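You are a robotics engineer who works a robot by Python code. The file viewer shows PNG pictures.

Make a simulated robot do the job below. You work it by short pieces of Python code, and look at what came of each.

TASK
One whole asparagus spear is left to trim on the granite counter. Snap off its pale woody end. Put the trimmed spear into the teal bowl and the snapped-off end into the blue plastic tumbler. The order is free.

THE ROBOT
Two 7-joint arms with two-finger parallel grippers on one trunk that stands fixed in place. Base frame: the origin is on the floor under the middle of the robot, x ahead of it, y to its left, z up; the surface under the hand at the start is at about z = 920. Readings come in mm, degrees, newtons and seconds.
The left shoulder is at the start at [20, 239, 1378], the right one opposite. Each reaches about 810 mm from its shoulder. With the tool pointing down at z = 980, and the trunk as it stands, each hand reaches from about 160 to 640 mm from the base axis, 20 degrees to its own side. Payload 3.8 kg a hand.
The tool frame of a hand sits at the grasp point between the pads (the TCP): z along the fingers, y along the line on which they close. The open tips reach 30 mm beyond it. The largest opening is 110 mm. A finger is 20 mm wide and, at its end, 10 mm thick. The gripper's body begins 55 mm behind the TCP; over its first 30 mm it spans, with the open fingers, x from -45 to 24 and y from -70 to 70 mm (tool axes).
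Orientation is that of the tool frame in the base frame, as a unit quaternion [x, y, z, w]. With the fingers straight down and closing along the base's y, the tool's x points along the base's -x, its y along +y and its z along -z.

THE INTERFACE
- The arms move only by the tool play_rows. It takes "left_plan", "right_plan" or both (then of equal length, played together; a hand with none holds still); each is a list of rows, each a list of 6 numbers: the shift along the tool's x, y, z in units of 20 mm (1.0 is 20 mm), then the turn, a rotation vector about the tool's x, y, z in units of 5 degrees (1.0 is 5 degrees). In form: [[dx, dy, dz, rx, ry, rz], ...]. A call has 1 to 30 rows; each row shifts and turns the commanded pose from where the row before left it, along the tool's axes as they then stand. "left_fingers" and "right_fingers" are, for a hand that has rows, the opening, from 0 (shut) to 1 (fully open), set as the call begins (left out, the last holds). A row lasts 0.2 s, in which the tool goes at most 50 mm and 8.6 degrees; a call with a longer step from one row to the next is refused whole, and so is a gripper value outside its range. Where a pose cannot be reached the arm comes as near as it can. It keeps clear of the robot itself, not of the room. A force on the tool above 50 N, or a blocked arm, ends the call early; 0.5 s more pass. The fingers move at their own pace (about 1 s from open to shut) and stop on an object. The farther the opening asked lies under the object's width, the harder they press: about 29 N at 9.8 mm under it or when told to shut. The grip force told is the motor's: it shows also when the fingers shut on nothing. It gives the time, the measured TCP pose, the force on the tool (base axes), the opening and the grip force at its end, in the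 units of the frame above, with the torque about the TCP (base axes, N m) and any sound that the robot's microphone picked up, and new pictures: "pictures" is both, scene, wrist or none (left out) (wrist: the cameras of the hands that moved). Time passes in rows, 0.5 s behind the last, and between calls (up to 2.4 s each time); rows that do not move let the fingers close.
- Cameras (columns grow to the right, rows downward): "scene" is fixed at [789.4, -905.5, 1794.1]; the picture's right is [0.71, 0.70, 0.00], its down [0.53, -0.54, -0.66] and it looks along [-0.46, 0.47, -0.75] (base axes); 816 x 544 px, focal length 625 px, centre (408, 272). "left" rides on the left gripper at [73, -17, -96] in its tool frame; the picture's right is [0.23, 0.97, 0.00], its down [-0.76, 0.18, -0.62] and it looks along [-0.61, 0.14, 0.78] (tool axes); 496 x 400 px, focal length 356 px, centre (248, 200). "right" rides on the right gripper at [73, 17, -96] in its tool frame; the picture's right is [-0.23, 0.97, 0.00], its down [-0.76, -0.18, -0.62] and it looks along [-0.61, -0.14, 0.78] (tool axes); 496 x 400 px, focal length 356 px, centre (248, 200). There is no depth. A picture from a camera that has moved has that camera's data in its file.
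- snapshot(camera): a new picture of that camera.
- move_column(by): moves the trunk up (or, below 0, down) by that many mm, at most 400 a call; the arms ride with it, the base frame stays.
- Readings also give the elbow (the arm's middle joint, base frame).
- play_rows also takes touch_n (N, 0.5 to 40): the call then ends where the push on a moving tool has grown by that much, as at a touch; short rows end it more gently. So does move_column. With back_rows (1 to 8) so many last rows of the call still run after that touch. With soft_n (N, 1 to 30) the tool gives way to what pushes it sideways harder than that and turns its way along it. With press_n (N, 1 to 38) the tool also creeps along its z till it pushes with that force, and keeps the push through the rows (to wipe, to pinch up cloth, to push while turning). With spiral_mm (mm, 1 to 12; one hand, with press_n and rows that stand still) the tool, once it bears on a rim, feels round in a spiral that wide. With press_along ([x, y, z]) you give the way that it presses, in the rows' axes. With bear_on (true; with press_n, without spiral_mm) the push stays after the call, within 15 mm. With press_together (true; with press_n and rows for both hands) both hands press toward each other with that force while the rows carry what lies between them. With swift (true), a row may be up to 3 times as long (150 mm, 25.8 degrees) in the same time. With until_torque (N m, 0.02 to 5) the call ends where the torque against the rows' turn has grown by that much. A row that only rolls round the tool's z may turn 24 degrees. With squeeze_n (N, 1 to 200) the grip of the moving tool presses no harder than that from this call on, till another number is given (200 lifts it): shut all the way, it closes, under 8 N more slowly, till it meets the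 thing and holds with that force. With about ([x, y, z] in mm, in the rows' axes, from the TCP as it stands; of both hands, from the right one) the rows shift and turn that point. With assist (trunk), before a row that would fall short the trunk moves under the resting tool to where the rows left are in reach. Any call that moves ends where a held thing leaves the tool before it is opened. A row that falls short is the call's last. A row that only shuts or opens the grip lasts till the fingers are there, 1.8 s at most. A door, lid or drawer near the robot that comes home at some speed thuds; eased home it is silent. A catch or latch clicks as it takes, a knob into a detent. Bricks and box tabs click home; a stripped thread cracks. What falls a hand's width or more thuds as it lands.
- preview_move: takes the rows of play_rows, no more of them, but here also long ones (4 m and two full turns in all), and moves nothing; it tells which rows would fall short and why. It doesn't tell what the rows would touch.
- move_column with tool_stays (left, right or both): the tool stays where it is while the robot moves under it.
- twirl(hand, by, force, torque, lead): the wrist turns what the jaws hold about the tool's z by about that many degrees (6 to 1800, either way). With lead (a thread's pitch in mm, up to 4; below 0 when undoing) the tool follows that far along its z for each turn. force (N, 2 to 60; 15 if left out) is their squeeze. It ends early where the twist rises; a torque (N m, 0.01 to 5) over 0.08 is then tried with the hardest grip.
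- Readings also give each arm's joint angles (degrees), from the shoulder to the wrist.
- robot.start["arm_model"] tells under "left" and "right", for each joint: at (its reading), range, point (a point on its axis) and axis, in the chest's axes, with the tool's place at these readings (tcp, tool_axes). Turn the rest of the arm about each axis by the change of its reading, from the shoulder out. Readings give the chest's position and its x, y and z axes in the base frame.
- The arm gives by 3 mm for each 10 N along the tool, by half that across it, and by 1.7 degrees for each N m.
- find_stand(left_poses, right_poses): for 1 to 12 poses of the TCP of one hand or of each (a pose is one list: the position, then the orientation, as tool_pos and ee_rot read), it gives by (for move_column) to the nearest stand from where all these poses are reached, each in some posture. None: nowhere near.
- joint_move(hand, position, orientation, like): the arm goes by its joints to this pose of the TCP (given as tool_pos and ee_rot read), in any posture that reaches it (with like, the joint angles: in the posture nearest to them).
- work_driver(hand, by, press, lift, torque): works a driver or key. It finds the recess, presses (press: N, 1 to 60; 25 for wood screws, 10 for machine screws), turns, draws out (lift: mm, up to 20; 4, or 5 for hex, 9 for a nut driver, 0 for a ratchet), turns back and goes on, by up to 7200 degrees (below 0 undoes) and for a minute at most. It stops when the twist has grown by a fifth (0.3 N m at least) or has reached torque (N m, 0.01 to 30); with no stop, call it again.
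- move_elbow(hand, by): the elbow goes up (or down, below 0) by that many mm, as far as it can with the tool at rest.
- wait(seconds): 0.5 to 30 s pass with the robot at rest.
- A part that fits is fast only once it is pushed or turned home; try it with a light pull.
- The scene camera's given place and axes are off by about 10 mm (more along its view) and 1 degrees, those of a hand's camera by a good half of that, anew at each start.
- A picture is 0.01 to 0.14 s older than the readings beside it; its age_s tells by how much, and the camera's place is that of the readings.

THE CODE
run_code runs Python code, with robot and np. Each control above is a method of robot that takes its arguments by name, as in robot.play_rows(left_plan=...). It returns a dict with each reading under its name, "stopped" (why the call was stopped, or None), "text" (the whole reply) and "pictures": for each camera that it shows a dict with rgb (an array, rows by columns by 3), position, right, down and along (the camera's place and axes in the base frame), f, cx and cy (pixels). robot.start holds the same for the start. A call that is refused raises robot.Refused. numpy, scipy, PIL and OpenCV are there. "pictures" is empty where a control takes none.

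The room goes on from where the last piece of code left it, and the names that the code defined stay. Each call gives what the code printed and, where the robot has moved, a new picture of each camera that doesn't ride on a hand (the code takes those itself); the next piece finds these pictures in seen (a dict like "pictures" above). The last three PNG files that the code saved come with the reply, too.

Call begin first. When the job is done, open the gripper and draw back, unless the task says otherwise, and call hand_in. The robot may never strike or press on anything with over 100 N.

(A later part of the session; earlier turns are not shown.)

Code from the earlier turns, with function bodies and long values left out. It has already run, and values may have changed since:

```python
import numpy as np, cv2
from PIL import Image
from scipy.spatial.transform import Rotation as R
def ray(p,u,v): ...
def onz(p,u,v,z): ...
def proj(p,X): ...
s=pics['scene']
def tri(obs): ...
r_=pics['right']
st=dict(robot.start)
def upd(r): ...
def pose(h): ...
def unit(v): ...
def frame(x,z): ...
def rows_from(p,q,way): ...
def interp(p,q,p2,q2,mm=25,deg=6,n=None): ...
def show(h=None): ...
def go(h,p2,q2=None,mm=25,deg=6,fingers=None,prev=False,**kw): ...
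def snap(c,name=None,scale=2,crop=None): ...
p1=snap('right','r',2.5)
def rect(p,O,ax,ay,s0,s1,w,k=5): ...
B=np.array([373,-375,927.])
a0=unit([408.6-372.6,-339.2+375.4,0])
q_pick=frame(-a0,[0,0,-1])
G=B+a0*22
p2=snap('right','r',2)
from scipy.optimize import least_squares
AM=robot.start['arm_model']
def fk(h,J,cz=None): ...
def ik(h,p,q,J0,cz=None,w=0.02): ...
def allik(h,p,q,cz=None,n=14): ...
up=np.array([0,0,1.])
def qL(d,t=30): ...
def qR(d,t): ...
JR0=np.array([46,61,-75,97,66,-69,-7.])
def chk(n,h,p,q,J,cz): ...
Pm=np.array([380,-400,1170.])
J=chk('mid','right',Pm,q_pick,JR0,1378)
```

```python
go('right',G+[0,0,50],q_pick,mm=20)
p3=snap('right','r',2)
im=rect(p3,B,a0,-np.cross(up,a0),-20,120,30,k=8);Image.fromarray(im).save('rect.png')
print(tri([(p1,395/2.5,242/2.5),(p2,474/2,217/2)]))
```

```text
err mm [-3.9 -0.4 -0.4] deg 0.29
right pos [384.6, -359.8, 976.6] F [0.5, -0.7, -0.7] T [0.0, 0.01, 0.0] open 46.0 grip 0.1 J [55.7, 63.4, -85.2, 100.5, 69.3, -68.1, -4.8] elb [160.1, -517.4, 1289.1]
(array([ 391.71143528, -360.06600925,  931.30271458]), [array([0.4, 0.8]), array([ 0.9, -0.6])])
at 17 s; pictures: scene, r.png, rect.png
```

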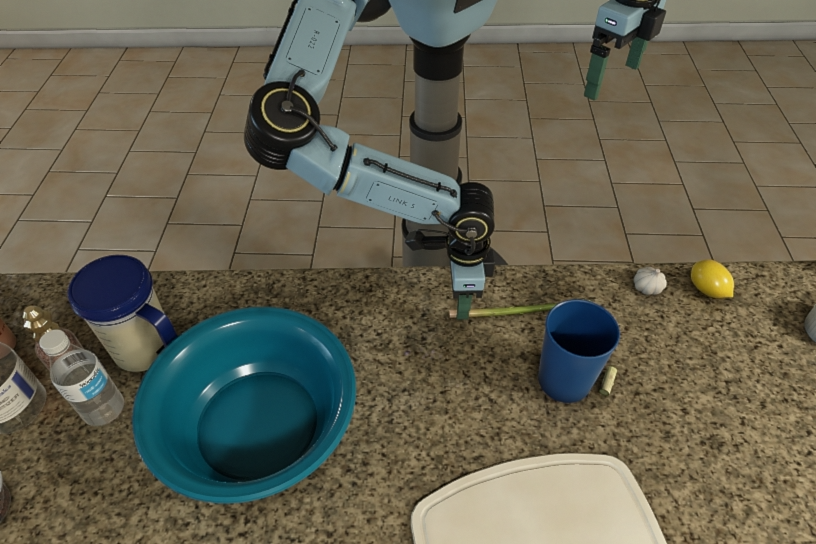

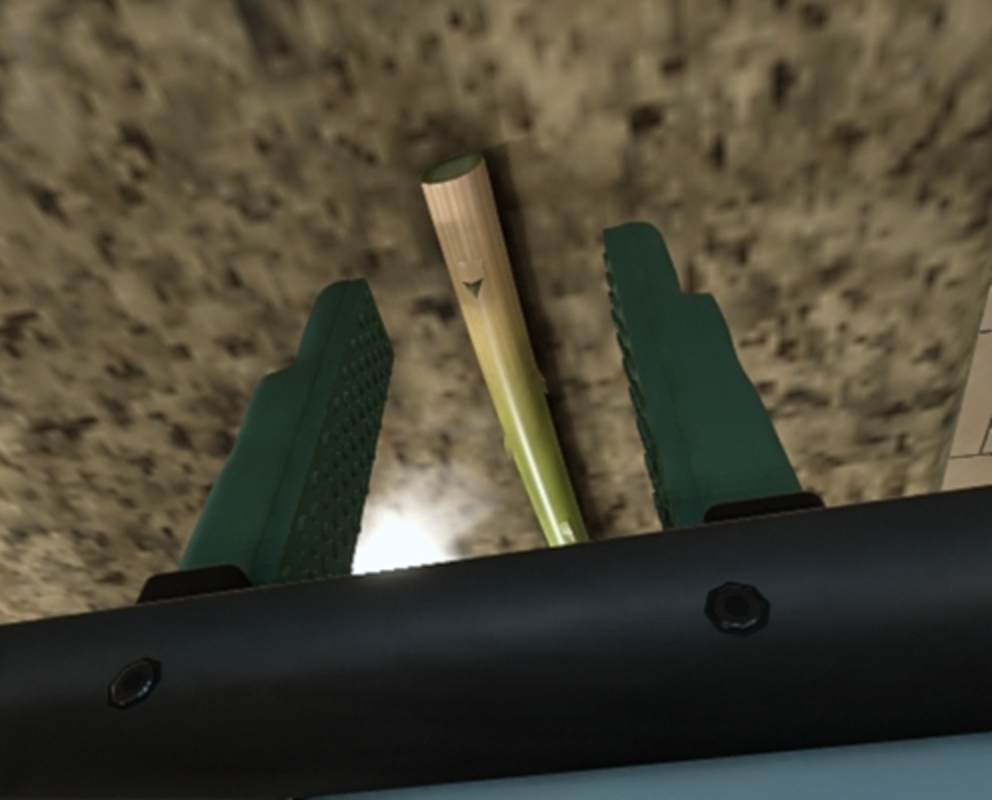

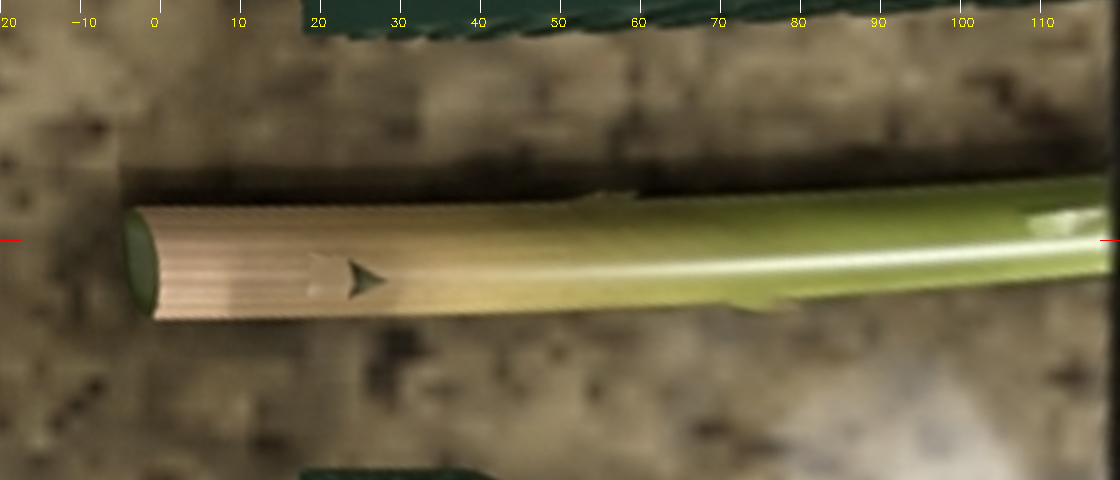

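```python
p,q=pose('right')
for X,uv in [((10,-23,30),(362,279)),((-10,-23,30),(394,354)),((10,23,30),(604,229))]:
    print(X,proj(p3,p+q.apply(X))*2,uv, q.inv().apply(onz(p3,uv[0]/2,uv[1]/2,p[2]-30)-p).round(1))
for uv in [(452,167),(478,280),(510,400),(565,530)]:
    print(q.inv().apply(onz(p3,uv[0]/2,uv[1]/2,927)-p).round(1))
```

```text
(10, -23, 30) [375.01462713 280.12717596] (362, 279) [ 10.8 -25.4  30.1]
(-10, -23, 30) [405.62642408 360.74125818] (394, 354) [ -7.7 -24.9  30. ]
(10, 23, 30) [607.03996789 231.30759867] (604, 229) [10.6 22.5 30. ]
[21.6 -5.1 49.7]
[-5.  -6.2 49.6]
[-40.7  -6.5  49.4]
[-93.3  -1.   49.2]
at 17 s; pictures: none, as the robot has not moved
```

```python
r=upd(robot.play_rows(right_plan=[[0,-4.2/20,0.5,0,0,0],[0,0,0,0,0,0]],right_fingers=0.32));show('right')
r=upd(robot.play_rows(right_plan=[[0,0,0.08,0,0,0]]*14,touch_n=4));print(r['stopped']);show('right')
p4=snap('right','r',2)
```

```text
right pos [389.6, -361.9, 967.2] F [-0.6, 0.0, 1.1] T [0.01, 0.03, 0.03] open 34.9 grip 0.0 J [55.0, 62.4, -85.2, 98.1, 69.3, -67.0, -5.6] elb [167.8, -510.4, 1284.5]
stopped in row 13 (right hand): the force on the tool changed by as much as was asked; the commanded pose now lies on the row's line, as far along as the tool got
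right pos [389.2, -362.8, 949.7] F [0.4, 0.2, 0.5] T [-0.03, 0.0, 0.02] open 34.9 grip 0.0 J [53.4, 61.0, -85.5, 95.6, 68.4, -65.1, -6.1] elb [168.2, -506.0, 1277.7]
at 20 s; pictures: scene, r.png
```

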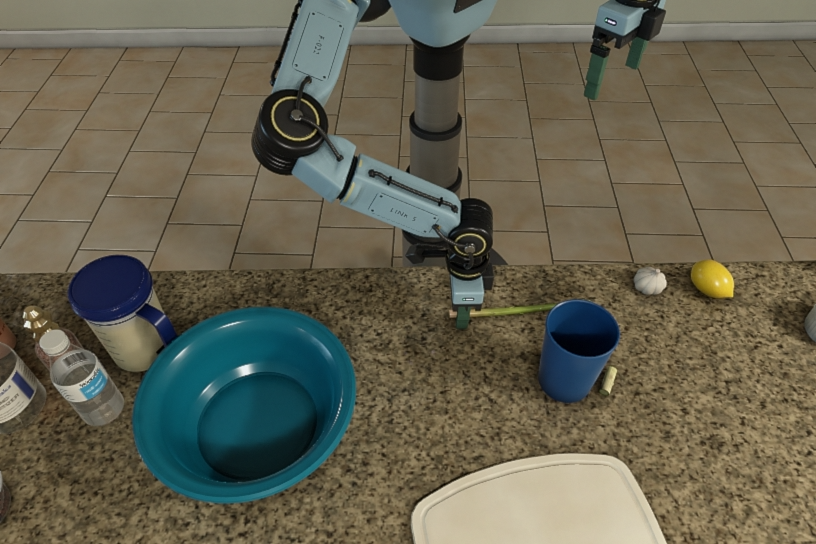

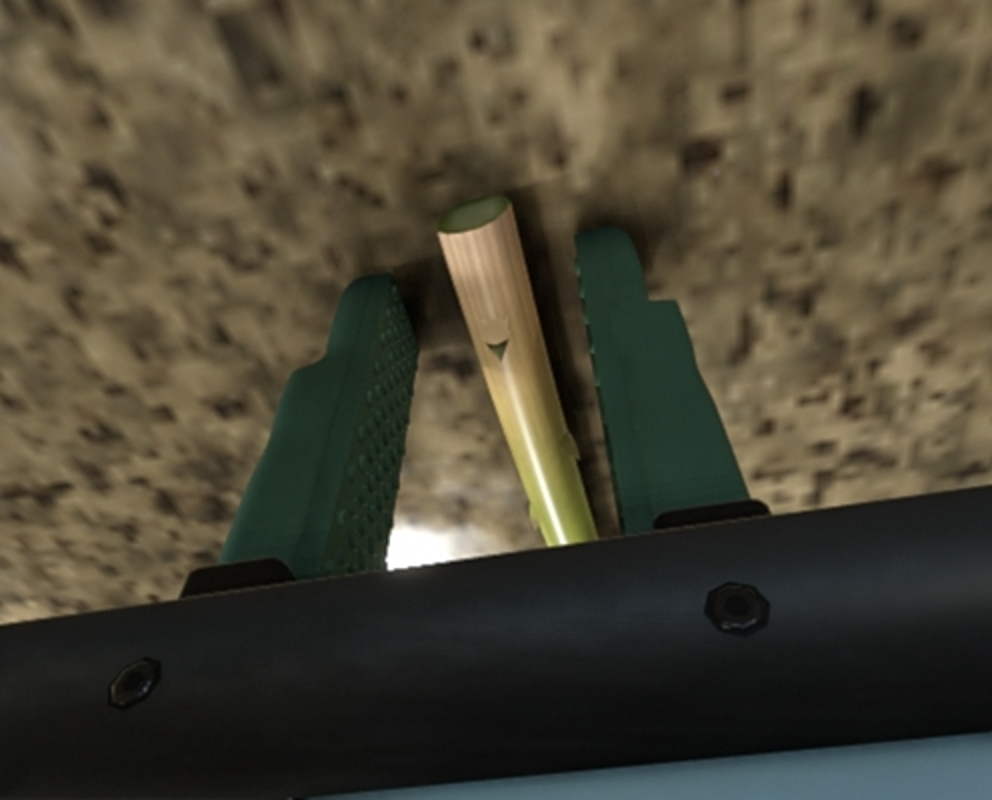

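```python
Z=[0,0,0,0,0,0]
r=upd(robot.play_rows(right_plan=[[0,0,-0.04,0,0,0],Z]));show('right')
r=upd(robot.play_rows(right_plan=[Z]*8,right_fingers=0.0,squeeze_n=22));print(r['stopped']);show('right')
r=upd(robot.play_rows(right_plan=[[0,0,-0.2,0,0,0]]*6+[Z]*2));print(r['stopped']);show('right')
p5=snap('right','r',2)
sc=snap('scene','s',4,(410,240,710,440))
```

```text
right pos [390.8, -363.2, 951.5] F [0.1, -0.6, 0.0] T [0.02, 0.0, 0.01] open 34.9 grip 0.0 J [53.5, 61.1, -85.5, 95.7, 68.5, -65.2, -6.0] elb [166.6, -506.3, 1278.8]
None
right pos [390.9, -363.2, 951.6] F [0.1, -0.1, -0.2] T [0.02, -0.01, -0.01] open 12.2 grip 21.2 J [53.5, 61.1, -85.5, 95.7, 68.5, -65.2, -6.0] elb [166.6, -506.3, 1278.8]
None
right pos [390.2, -362.5, 974.2] F [-0.1, -0.2, -0.5] T [0.0, 0.0, -0.02] open 12.2 grip 21.0 J [55.2, 62.9, -84.3, 99.0, 69.5, -68.1, -5.4] elb [162.4, -511.8, 1288.6]
at 25 s; pictures: scene, r.png, s.png
```

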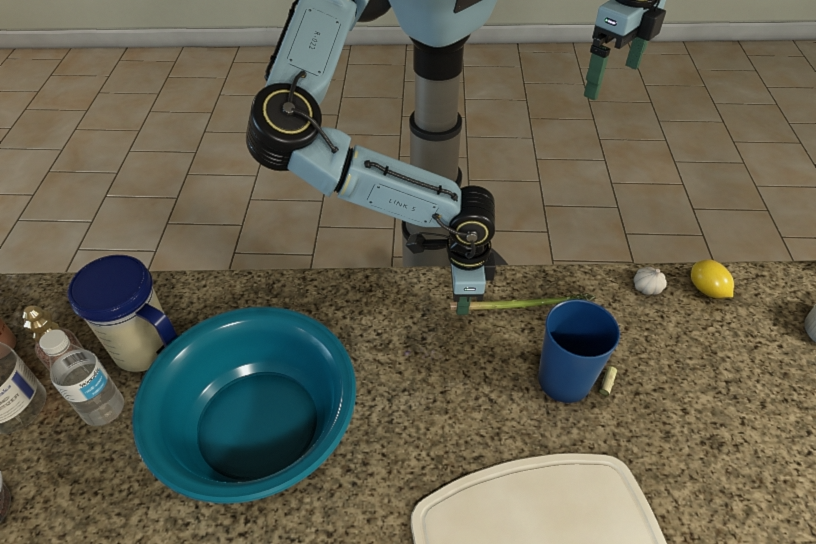

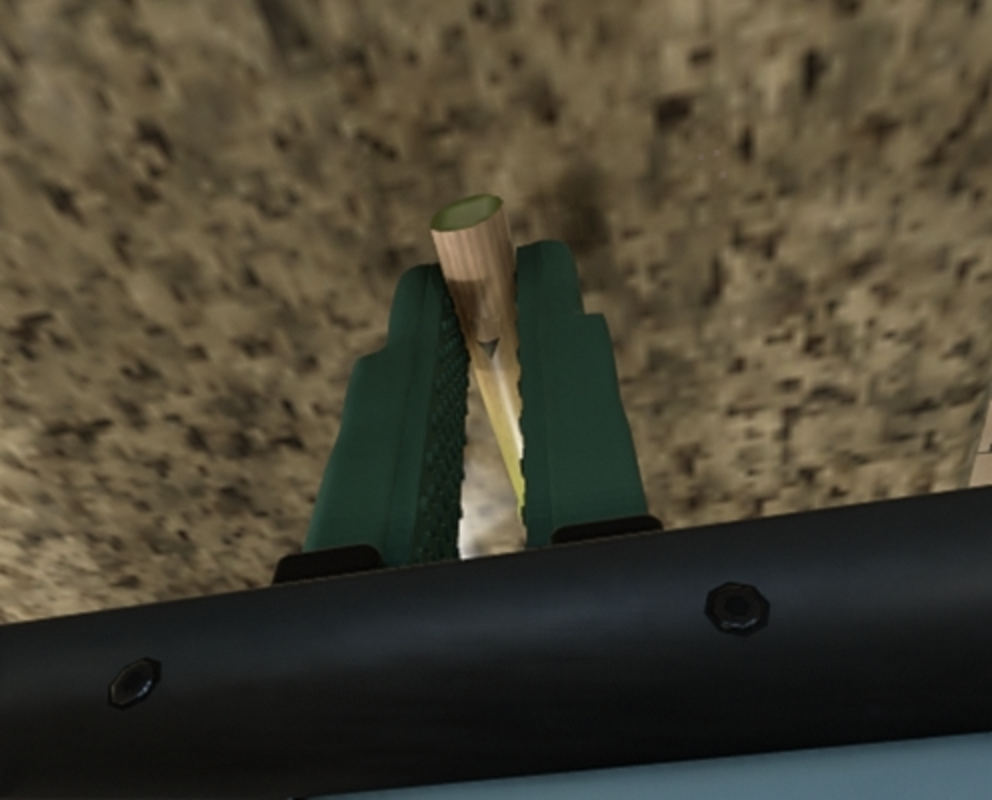

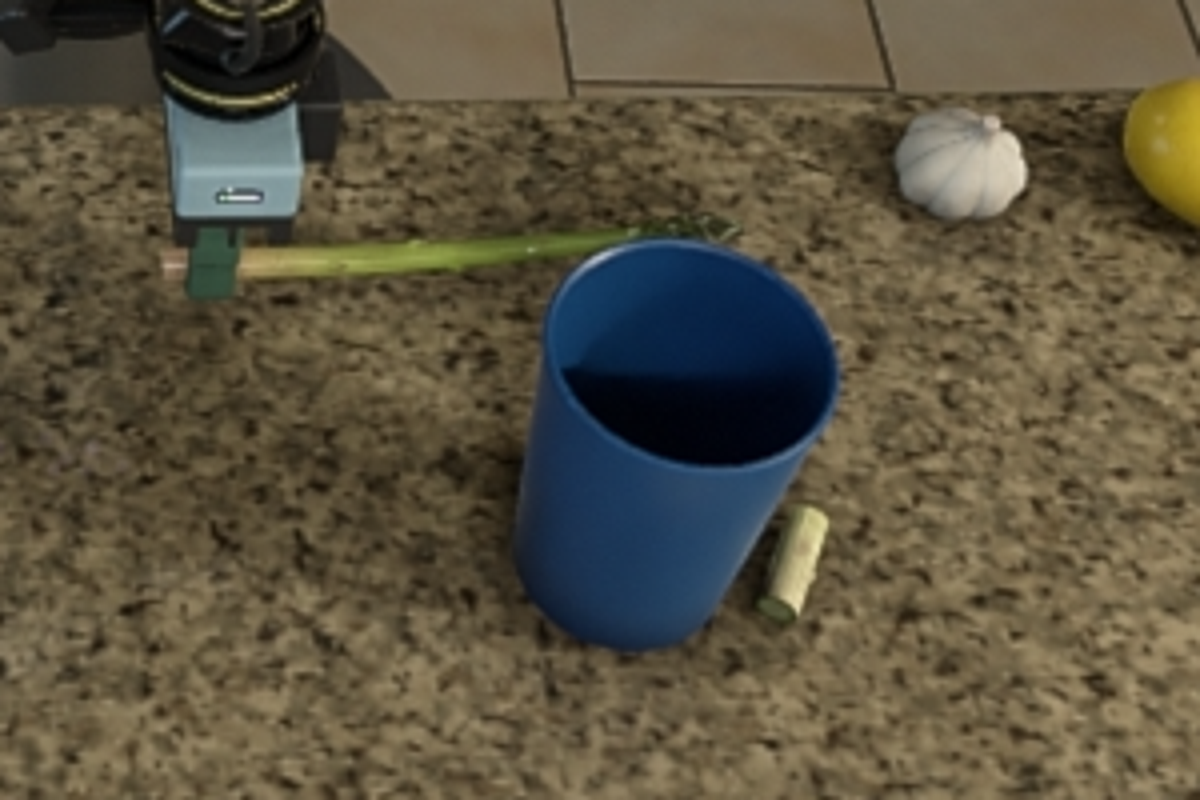

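```python
d=np.array([np.cos(np.radians(85)),np.sin(np.radians(85)),0]);C=np.array([440,-240,1060.])
go('right',pose('right')[0]+[0,0,50],mm=12)
go('right',C-38*d+24*up,qR(d,0),mm=12,deg=3.5)
qLg=qL(d,32)
pre=C+45*d-qLg.apply([0,0,130])
print(pre)
go('left',pre,qLg,prev=True)
```

```text
err mm [-0.6  0.8 -0.9] deg 0.0
right pos [389.6, -361.7, 1023.3] F [-0.1, 0.6, -0.2] T [-0.02, -0.04, -0.01] open 12.2 grip 20.9 J [58.7, 66.2, -81.6, 104.6, 72.4, -74.1, -4.8] elb [154.5, -519.5, 1307.8]
err mm [ 0.7 -1.2  0.9] deg 0.55
right pos [437.4, -279.1, 1084.9] F [1.1, 0.0, 0.0] T [-0.01, 0.01, 0.02] open 12.2 grip 21.2 J [68.9, 53.9, -81.5, 102.9, 76.0, -84.3, -36.8] elb [221.7, -481.8, 1310.4]
[ 449.92612434 -126.5438796  1170.2462525 ]
every row is in reach
at 29 s; pictures: scene
```

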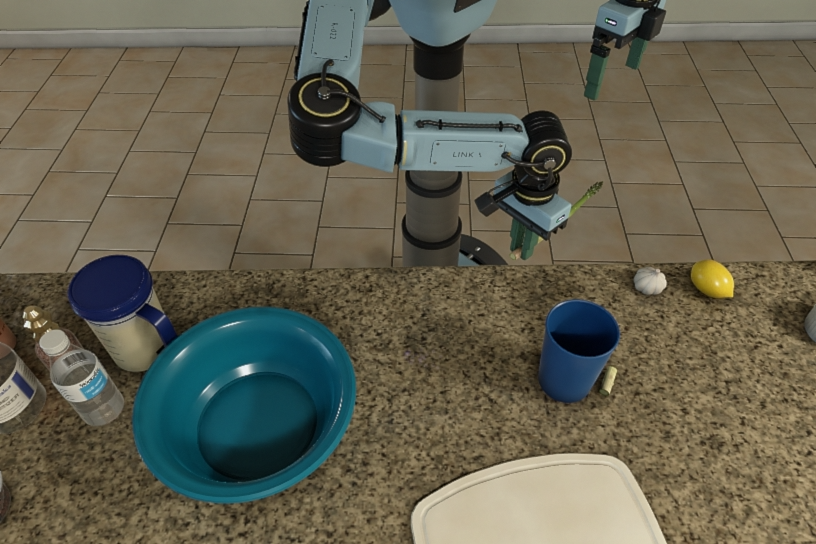

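```python
go('left',pre,qLg,mm=15,deg=5,fingers=0.4)
pl1=snap('left','l',2)
sc=snap('scene','s',4,(440,90,740,290))
```

```text
err mm [-0.3 -1.2  2.1] deg 0.2
left pos [449.6, -127.7, 1172.3] F [-0.7, -0.2, 0.3] T [0.04, -0.02, -0.01] open 44.2 grip 0.1 J [74.5, 5.8, -77.1, 79.4, 86.2, -68.8, -25.9] elb [333.9, 241.2, 1298.4]
at 34 s; pictures: scene, l.png, s.png
```

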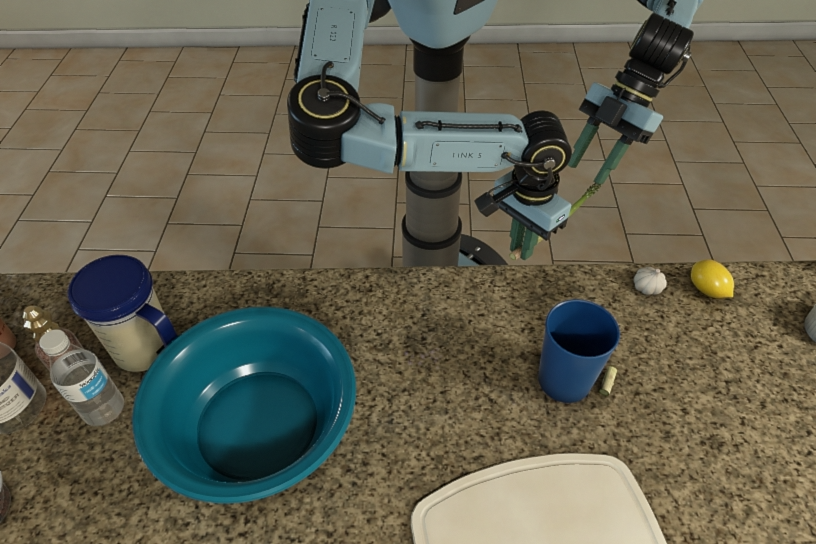

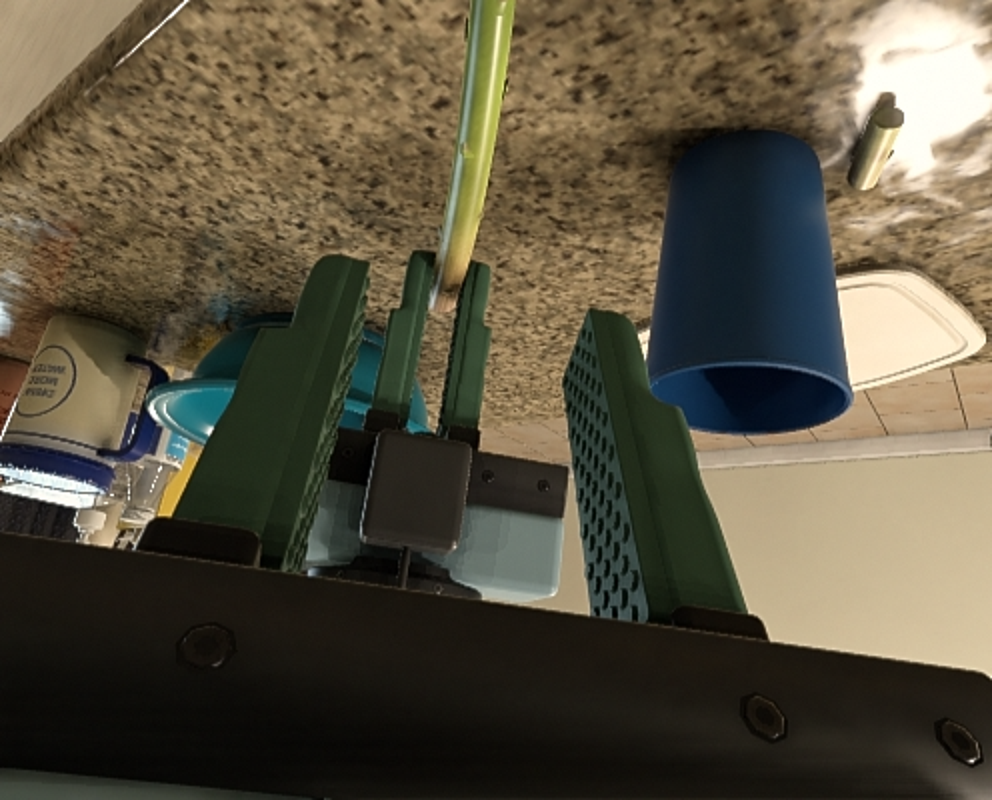

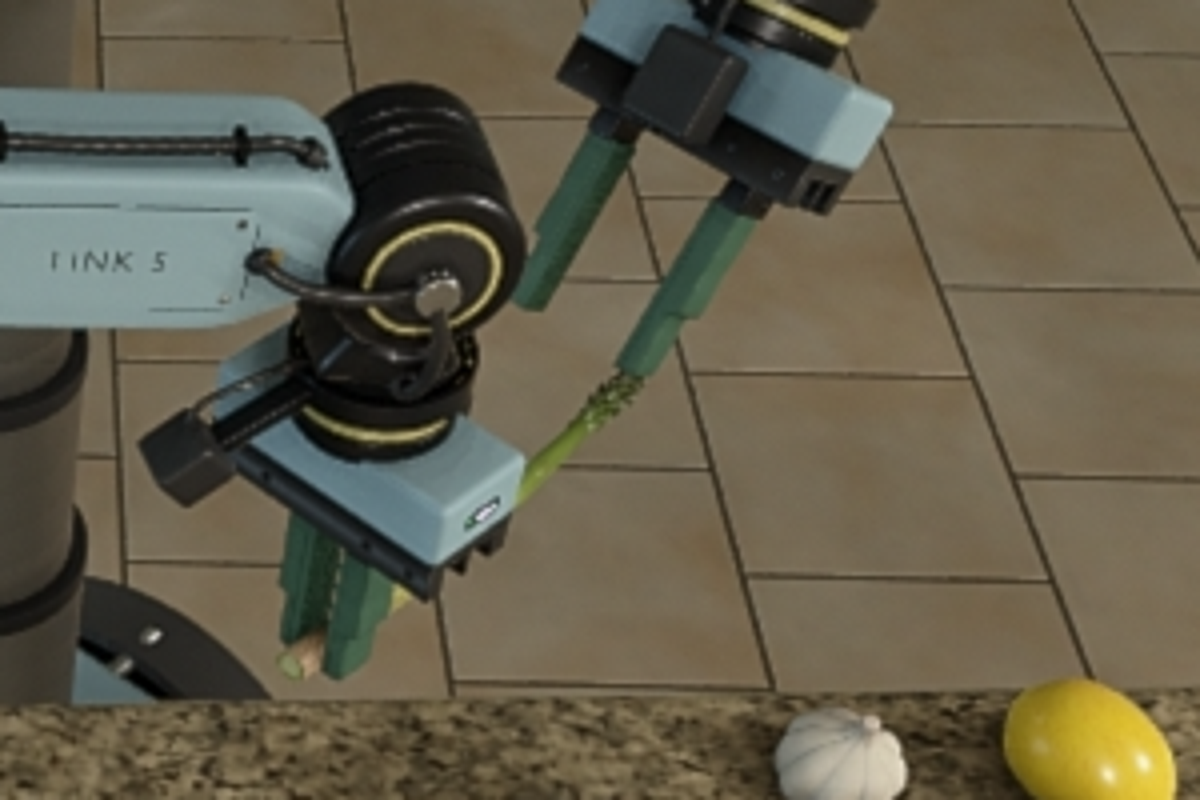

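```python
pR,qRr=pose('right');pL,qLl=pose('left')
dR=-qRr.apply([1,0,0]);nR=np.cross(up,dR);B1=pR+qRr.apply([22.5,0,24.5])
print('B1',B1,dR)
for uv in [(452,275),(466,210),(475,150),(486,70),(494,5)]:
    X=onz(pl1,uv[0]/2,uv[1]/2,1059.5);print(X.round(1),'s',round((X-B1)@dR,1),'n',round((X-B1)@nR,1),'inL',qLl.inv().apply(X-pL).round(1))
for X,uv in [((10,-22.1,30),(369,262)),((10,22.1,30),(590,310)),((-10,22.1,30),(562,384))]:
    print(X,proj(pl1,pL+qLl.apply(X))*2,uv)
for X,uv in [((-10,-6.1,30),(471,262)),((-10,6.1,30),(435,254))]:
    print('R',X,proj(pl1,pR+qRr.apply(X))*2,uv)
print('tumb',tri([(pl1,750/2,397/2),(r_,294,216),(s,583,328)]))
```

```text
B1 [ 434.78705499 -300.69862352 1060.76701234] [0.0777297  0.99697339 0.0014683 ]
[ 433.  -291.2 1059.5] s 9.4 n 2.5 inL [-79.7  -2.7 182.6]
[ 435.8 -241.4 1059.5] s 59.2 n 3.6 inL [-37.4  -4.1 156.3]
[ 436.4 -207.4 1059.5] s 93.2 n 5.6 inL [ -8.6  -6.4 138.3]
[ 436.8 -173.1 1059.5] s 127.4 n 7.9 inL [ 20.4  -8.9 120.2]
[ 436.8 -151.6 1059.5] s 148.8 n 9.6 inL [ 38.6 -10.7 108.9]
(10, -22.1, 30) [398.84887496 236.11461523] (369, 262)
(10, 22.1, 30) [621.42160951 283.15903736] (590, 310)
(-10, 22.1, 30) [590.36000939 363.45933797] (562, 384)
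R (-10, -6.1, 30) [481.32197776 243.33408031] (471, 262)
R (-10, 6.1, 30) [452.0583725  237.13334631] (435, 254)
tumb (array([ 595.49509296, -350.14049409, 1066.47951175]), [array([ 0.7, -2.3]), array([-1.3,  1.2]), array([-0. , -1.5])])
at 34 s; pictures: none, as the robot has not moved
```

```python
def corr(p,c):
    Rc=np.column_stack([p['right'],p['down'],p['along']]);Rn=Rc@R.from_rotvec(np.radians(c[3:6])).as_matrix()
    o=dict(p);o['position']=np.array(p['position'])+Rc@c[:3];o['right'],o['down'],o['along']=Rn.T;return o
def intool(p,pp,qq):
    o=dict(p);o['position']=qq.inv().apply(np.array(p['position'])-pp)
    for k in('right','down','along'):o[k]=qq.inv().apply(p[k])
    return o
camL=intool(pl1,pL,qLl);camR=intool(robot.snapshot(camera='right')['pictures']['right'],pR,qRr)
w=9.5
obsL=[((w,-55,30),(197,227)),((-w,-55,30),(199,305)),((w,55,30),(738,340)),((-w,55,30),(701,405)),((w,-22.1,30),(369,262)),((w,22.1,30),(590,310)),((-w,22.1,30),(562,384))]
obsL+=[(qLl.inv().apply(pR+qRr.apply(X)-pL),uv) for X,uv in [((-w,-6.1,30),(471,262)),((-w,6.1,30),(435,254))]]
obsR=[((w,-55,30),(272*.8,386*.8)),((-w,-55,30),(321*.8,478*.8)),((w,55,30),(972*.8,243*.8)),((-w,55,30),(968*.8,352*.8)),((w,-23,30),(362,279)),((-w,-23,30),(394,354)),((w,23,30),(604,229))]
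CAL={}
for h,cam,obs in(('left',camL,obsL),('right',camR,obsR)):
    f=lambda c:np.r_[np.concatenate([(proj(corr(cam,c),X)-np.array(uv)/2) for X,uv in obs]),c[:3]/5,c[3:]/0.5]
    o=least_squares(f,np.zeros(6));CAL[h]=o.x;print(h,o.x.round(2),o.fun[:-6].round(1))
plc=corr(pl1,CAL['left'])
for uv in [(452,275),(466,210),(475,150),(486,70),(494,5)]:
    X=onz(plc,uv[0]/2,uv[1]/2,1060);print(X.round(1),'s',round((X-B1)@dR,1),'n',round((X-B1)@nR,1),'inL',qLl.inv().apply(X-pL).round(1))
print('tumb',tri([(plc,750/2,397/2),(corr(r_,CAL['right']),294,216)]))
```

```text
left [ 5.83 -2.05 -3.64  0.72  0.07 -0.32] [-0.  -1.1 -0.1  2.5  0.1 -0.1  0.3  1.9  1.1 -0.1 -0.9 -1.  -0.3 -1.4
 -1.9 -1.   1.7 -0.1]
right [ 2.01 -0.78  3.57 -0.22  0.17 -0.33] [-0.9  0.1 -0.4 -0.1 -0.3 -1.   0.5  0.8  2.1 -0.6  1.1  0.7 -1.9  0.1]
[ 438.  -275.5 1060. ] s 25.4 n -1.2 inL [-66.4   0.9 173.7]
[ 440.6 -228.2 1060. ] s 72.8 n -0.1 inL [-26.2  -0.5 148.7]
[ 441.1 -195.7 1060. ] s 105.2 n 1.8 inL [  1.4  -2.6 131.5]
[ 441.4 -162.7 1060. ] s 138.1 n 4.1 inL [ 29.2  -5.1 114.1]
[ 441.4 -141.9 1060. ] s 158.8 n 5.8 inL [ 46.8  -6.9 103.2]
tumb (array([ 599.9645607 , -344.87519573, 1061.83270675]), [array([-0.3, -0.3]), array([0. , 0.3])])
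at 34 s; pictures: none, as the robot has not moved
```

```python
dL=R.from_rotvec(up*np.radians(3.3)).apply(unit(dR*[1,1,0]))
qLg=qL(dL,32)
S95=B1+95*dR+1.2*nR;S95[2]=1060
tL=S95-qLg.apply([0,0,10])
go('left',tL-qLg.apply([0,0,40]),qLg,mm=10,deg=3,fingers=0.36)
pl2=corr(snap('left','l',2),CAL['left'])
sc=snap('scene','s',4,(440,90,740,290))
```

```text
err mm [ 2.4  0.3 -1.3] deg 0.29
left pos [443.9, -179.1, 1101.1] F [0.4, -0.2, 0.3] T [0.04, 0.03, 0.03] open 39.6 grip 0.1 J [68.5, -2.9, -81.1, 69.3, 79.1, -61.5, -24.0] elb [321.5, 191.9, 1267.7]
at 36 s; pictures: scene, l.png, s.png
```

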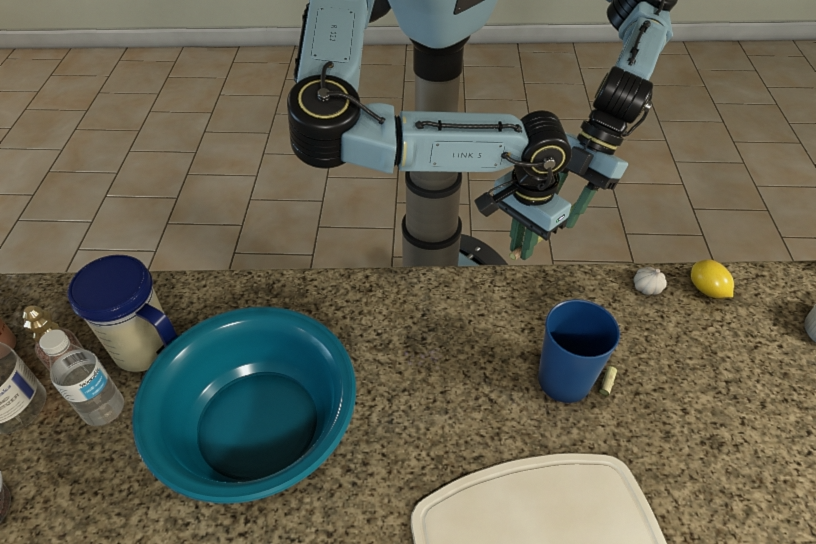

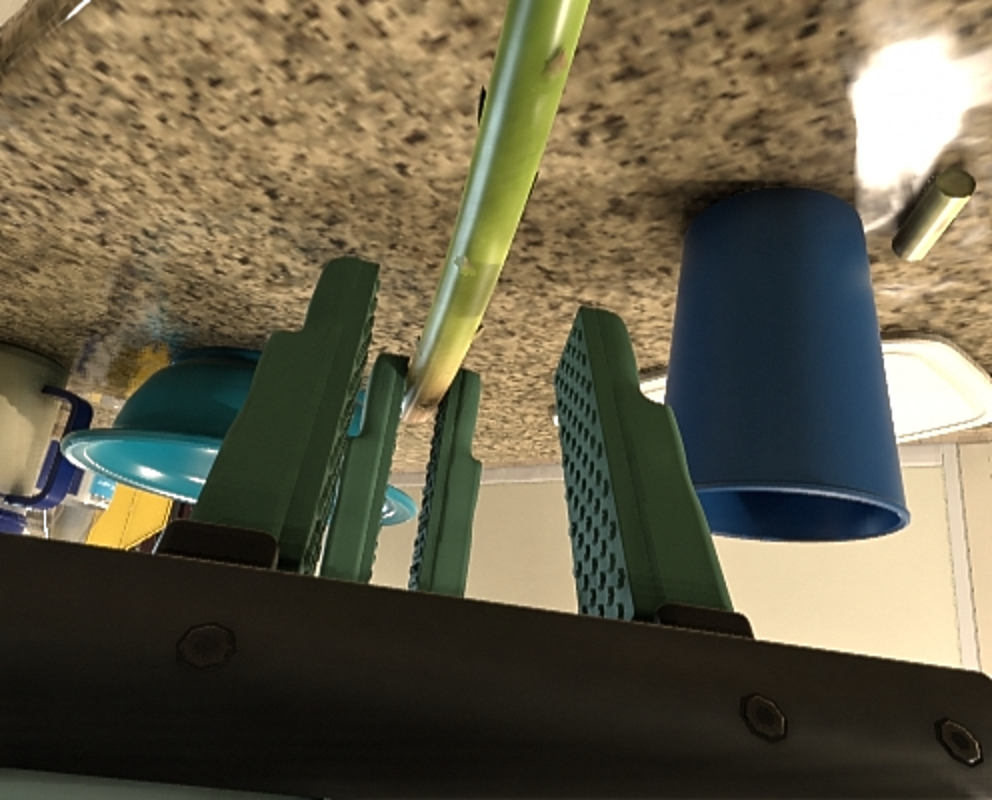

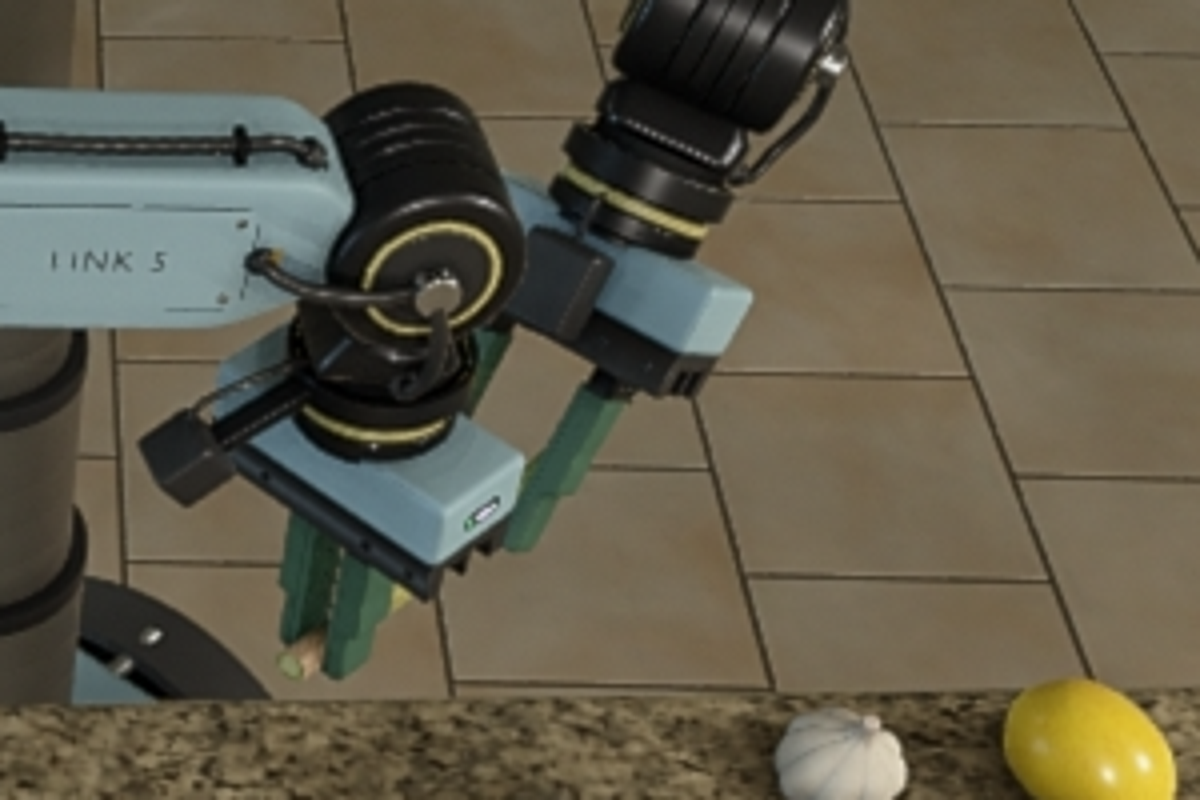

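```python
pL,qLl=pose('left')
print('bract',tri([(plc,466/2,150/2),(pl2,463/2,265/2)]))
for uv in [(447,340),(462,300),(477,250),(493,190),(517,110)]:
    X=onz(pl2,uv[0]/2,uv[1]/2,1060);print(X.round(1),'s',round((X-B1)@dR,1),'n',round((X-B1)@nR,1),'inL',qLl.inv().apply(X-pL).round(1))
print('tumb',tri([(plc,750/2,397/2),(corr(r_,CAL['right']),294,216),(pl2,790/2,512/2)]))
```

```text
bract (array([ 439.01623247, -184.48097178, 1069.68593778]), [array([ 0.3, -0.1]), array([-0.5,  0.1])])
[ 440.9 -240.9 1060. ] s 60.1 n -1.4 inL [-30.5  -1.4  67.7]
[ 441.9 -216.6 1060. ] s 84.4 n -0.5 inL [-9.9 -1.  54.8]
[ 442.  -193.3 1060. ] s 107.6 n 1.1 inL [ 9.8 -1.4 42.4]
[ 441.8 -172.2 1060. ] s 128.6 n 3.0 inL [27.6 -2.1 31.2]
[ 442.  -151.2 1060. ] s 149.6 n 4.4 inL [45.4 -2.4 20. ]
tumb (array([ 601.7114955 , -344.42022368, 1061.47271526]), [array([ 1.5, -0.5]), array([0.5, 0.9]), array([-3.4, -0.8])])
at 36 s; pictures: none, as the robot has not moved
```

```python
r=upd(robot.play_rows(left_plan=[[0,-1.2/20/10,3.8/20,0,0,0]]*10+[Z],touch_n=5));print(r['stopped']);show()
pl3=corr(snap('left','l',2),CAL['left'])
pL,qLl=pose('left')
for X in [(0,0,10),(0,0,0)]: print(proj(pl3,pL+qLl.apply(X))*2)
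sc=snap('scene','s',4,(440,90,740,290))
```

```text
None
left pos [440.8, -199.6, 1069.0] F [-0.4, -0.4, -0.1] T [-0.04, -0.01, 0.0] open 39.6 grip 0.1 J [66.7, -7.3, -83.8, 62.4, 79.2, -57.8, -26.4] elb [310.0, 171.8, 1254.5]
right pos [436.4, -278.6, 1085.2] F [-0.1, -0.2, -0.4] T [-0.03, -0.02, 0.02] open 12.2 grip 21.0 J [69.4, 54.2, -81.2, 103.4, 76.5, -84.9, -36.6] elb [223.5, -484.7, 1307.6]
[473.85708426 384.08394867]
[472.20931637 418.22141723]
at 38 s; pictures: scene, l.png, s.png
```

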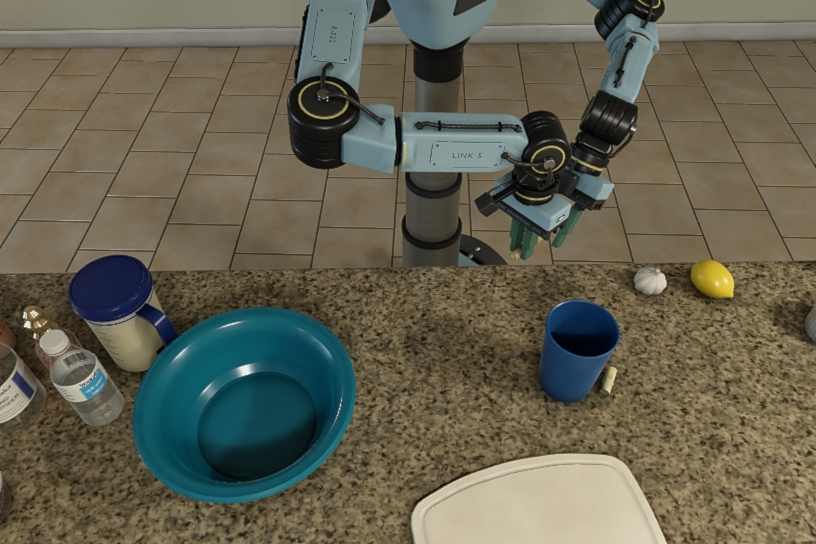

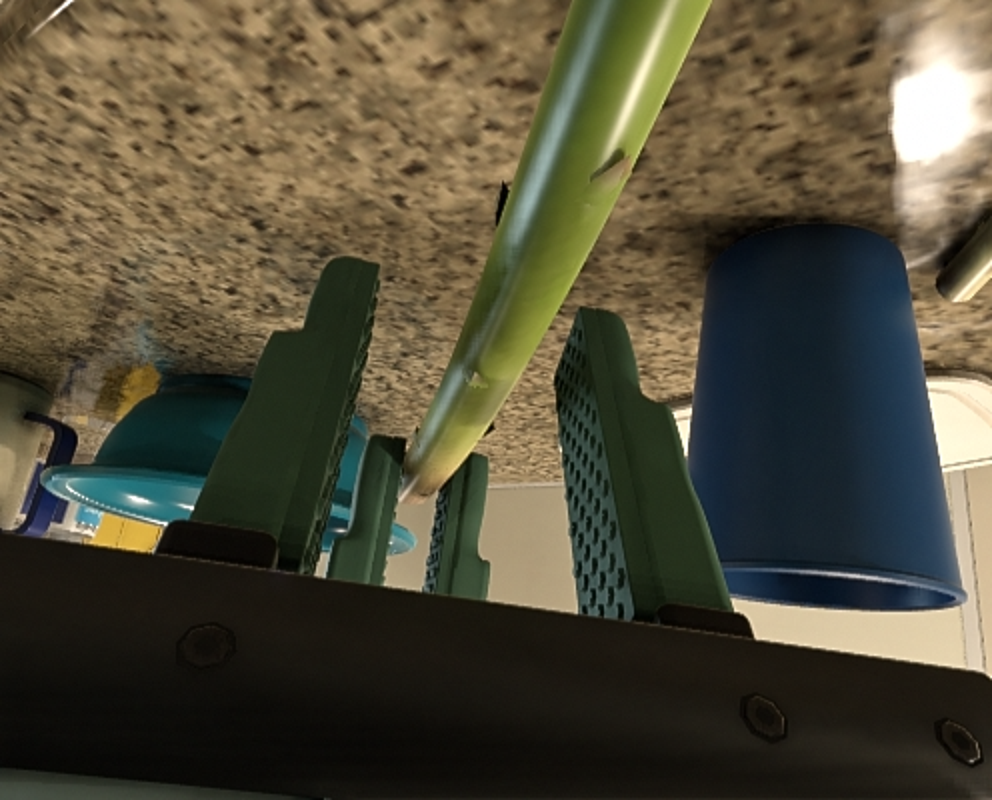

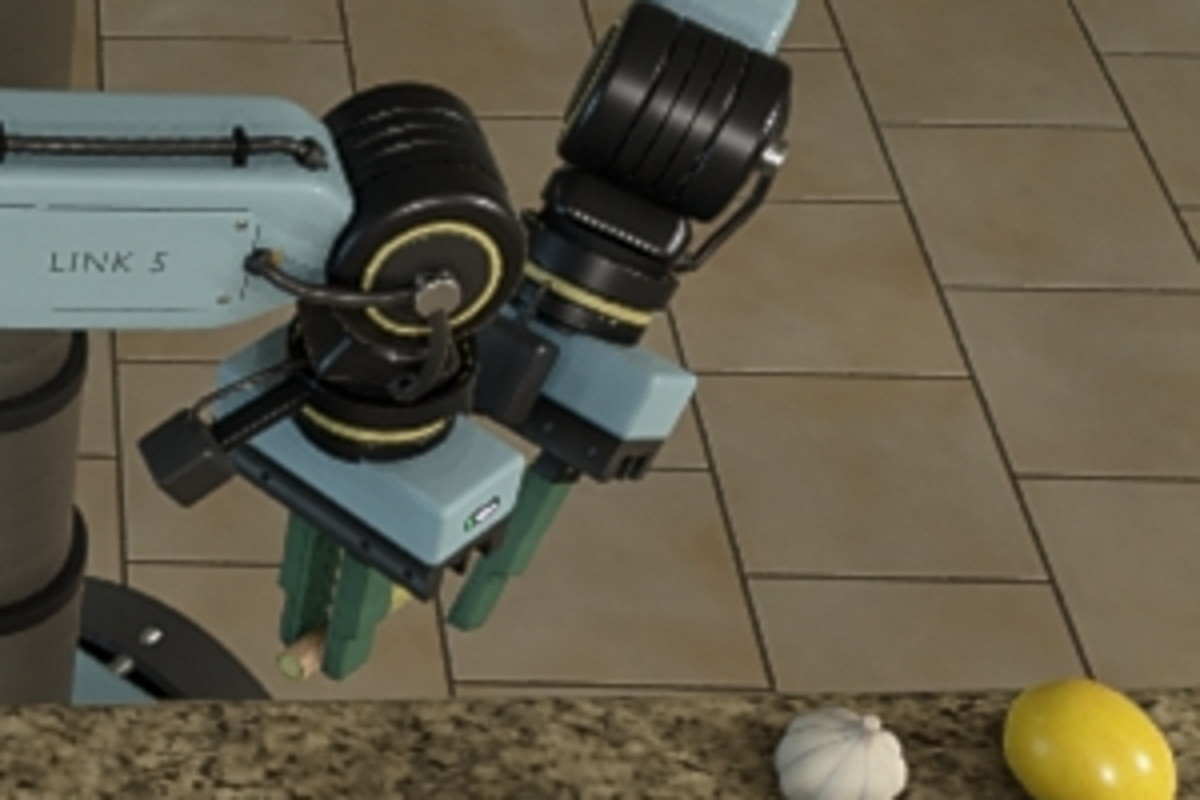

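```python
r=upd(robot.play_rows(left_plan=[Z]*10,left_fingers=0.0,squeeze_n=16));print(r['stopped']);show()
r=upd(robot.wait(seconds=1));show()
pl4=corr(snap('left','l',2),CAL['left']);pr4=corr(snap('right','r',2),CAL['right'])
```

```text
None
left pos [440.3, -200.9, 1068.8] F [-0.4, 0.3, 0.3] T [0.0, 0.0, 0.0] open 11.2 grip 14.1 J [66.8, -7.3, -83.8, 62.5, 79.2, -57.9, -26.5] elb [310.7, 167.8, 1257.3]
right pos [436.4, -278.5, 1085.3] F [-0.2, -0.4, -0.7] T [-0.07, -0.01, 0.06] open 12.2 grip 20.8 J [69.4, 54.2, -81.2, 103.4, 76.5, -85.0, -36.6] elb [223.5, -484.7, 1307.6]
left pos [440.3, -200.9, 1068.8] F [0.1, 0.3, 0.4] T [0.01, 0.0, 0.02] open 11.2 grip 14.1 J [66.8, -7.3, -83.8, 62.5, 79.2, -57.9, -26.5] elb [310.7, 167.8, 1257.3]
right pos [436.4, -278.5, 1085.3] F [0.3, 0.8, -0.4] T [-0.04, -0.01, 0.08] open 12.2 grip 21.3 J [69.4, 54.2, -81.2, 103.4, 76.5, -85.0, -36.6] elb [223.5, -484.7, 1307.6]
at 43 s; pictures: scene, l.png, r.png
```

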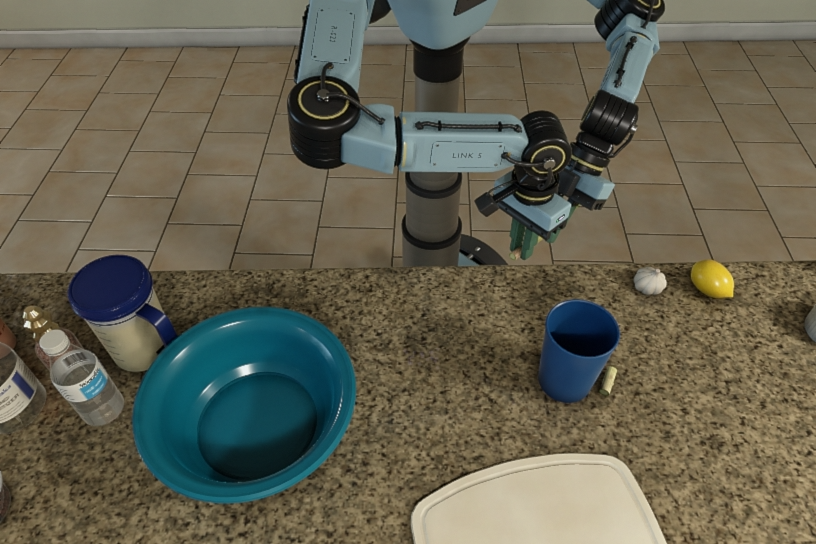

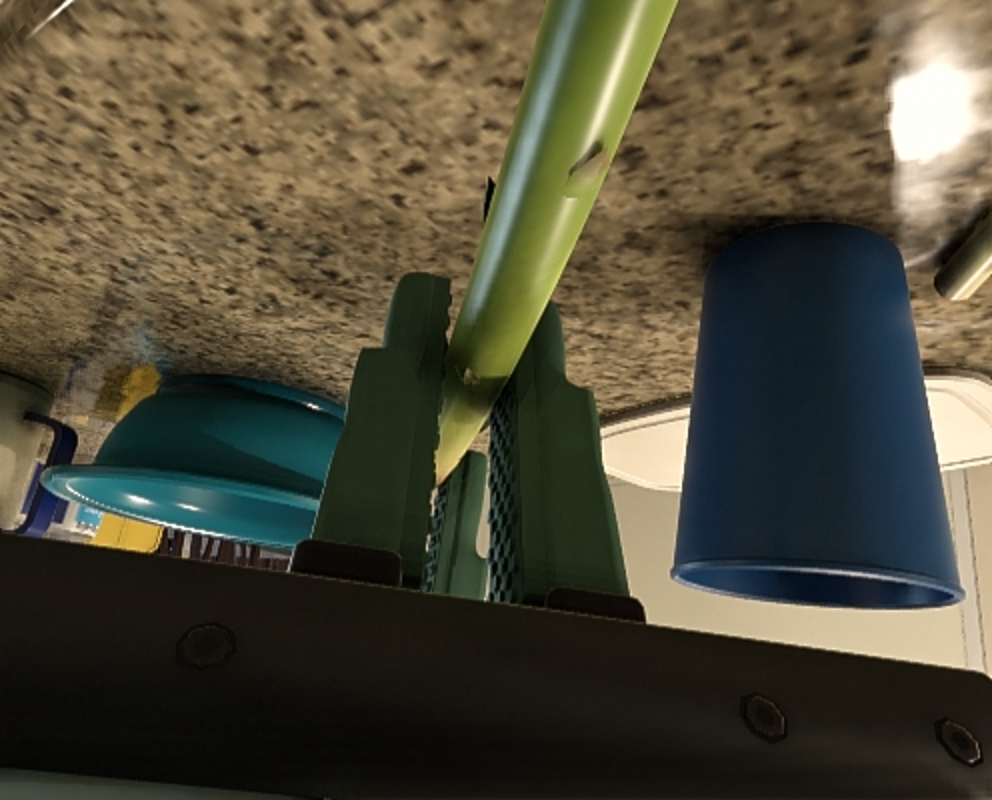

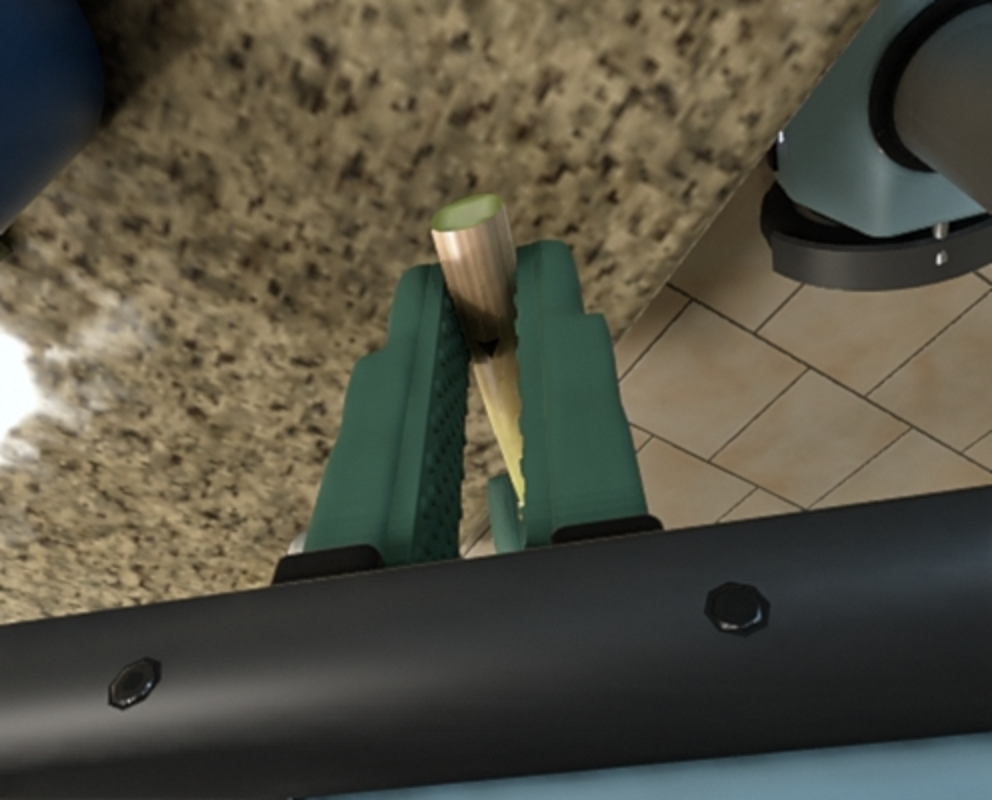

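```python
pR,qRr=pose('right');dR=unit(-qRr.apply([1,0,0])*[1,1,0]);B1=pR+qRr.apply([22.5,0,24.5]);print(B1,dR)
r=upd(robot.play_rows(right_plan=[Z]*4,right_fingers=0.36));print(r['stopped']);show()
qRg=qR(dR,72)
S15=B1+15*dR
tR=S15-qRg.apply([0,0,12])
go('right',pR-35*dR+5*up,mm=10)
go('right',tR-45*dR,qRg,prev=True)
go('right',tR-45*dR,qRg,deg=4)
pr5=corr(snap('right','r',2),CAL['right'])
pl5=corr(snap('left','l',2),CAL['left'])
sc=snap('scene','s',4,(410,120,710,320))
```

```text
[ 434.68705499 -300.89862352 1060.76701234] [0.07772979 0.99697446 0.        ]
None
left pos [440.2, -200.9, 1068.7] F [0.7, 0.8, 0.0] T [0.06, -0.01, -0.01] open 11.2 grip 13.8 J [66.8, -7.3, -83.8, 62.5, 79.2, -57.9, -26.5] elb [310.7, 167.8, 1257.3]
right pos [436.4, -278.5, 1085.2] F [-0.2, 0.5, -0.1] T [0.05, 0.0, -0.01] open 38.9 grip 0.0 J [69.4, 54.2, -81.2, 103.4, 76.5, -84.9, -36.6] elb [223.5, -484.7, 1307.6]
err mm [-0.2 -0.7  1.2] deg 0.11
right pos [433.5, -314.1, 1091.5] F [0.5, 0.1, 0.0] T [-0.01, -0.02, 0.01] open 38.9 grip 0.0 J [69.3, 58.6, -80.2, 103.1, 77.8, -84.5, -41.3] elb [202.0, -498.3, 1314.5]
every row is in reach
err mm [ 0.5  1.1 -0.9] deg 0.45
right pos [432.0, -341.1, 1063.6] F [-0.6, 0.2, -0.3] T [0.0, 0.0, -0.02] open 38.9 grip 0.0 J [39.6, 60.9, -60.5, 67.2, 151.3, -75.8, -110.6] elb [144.2, -509.5, 1247.4]
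at 49 s; pictures: scene, r.png, l.png, s.png
```

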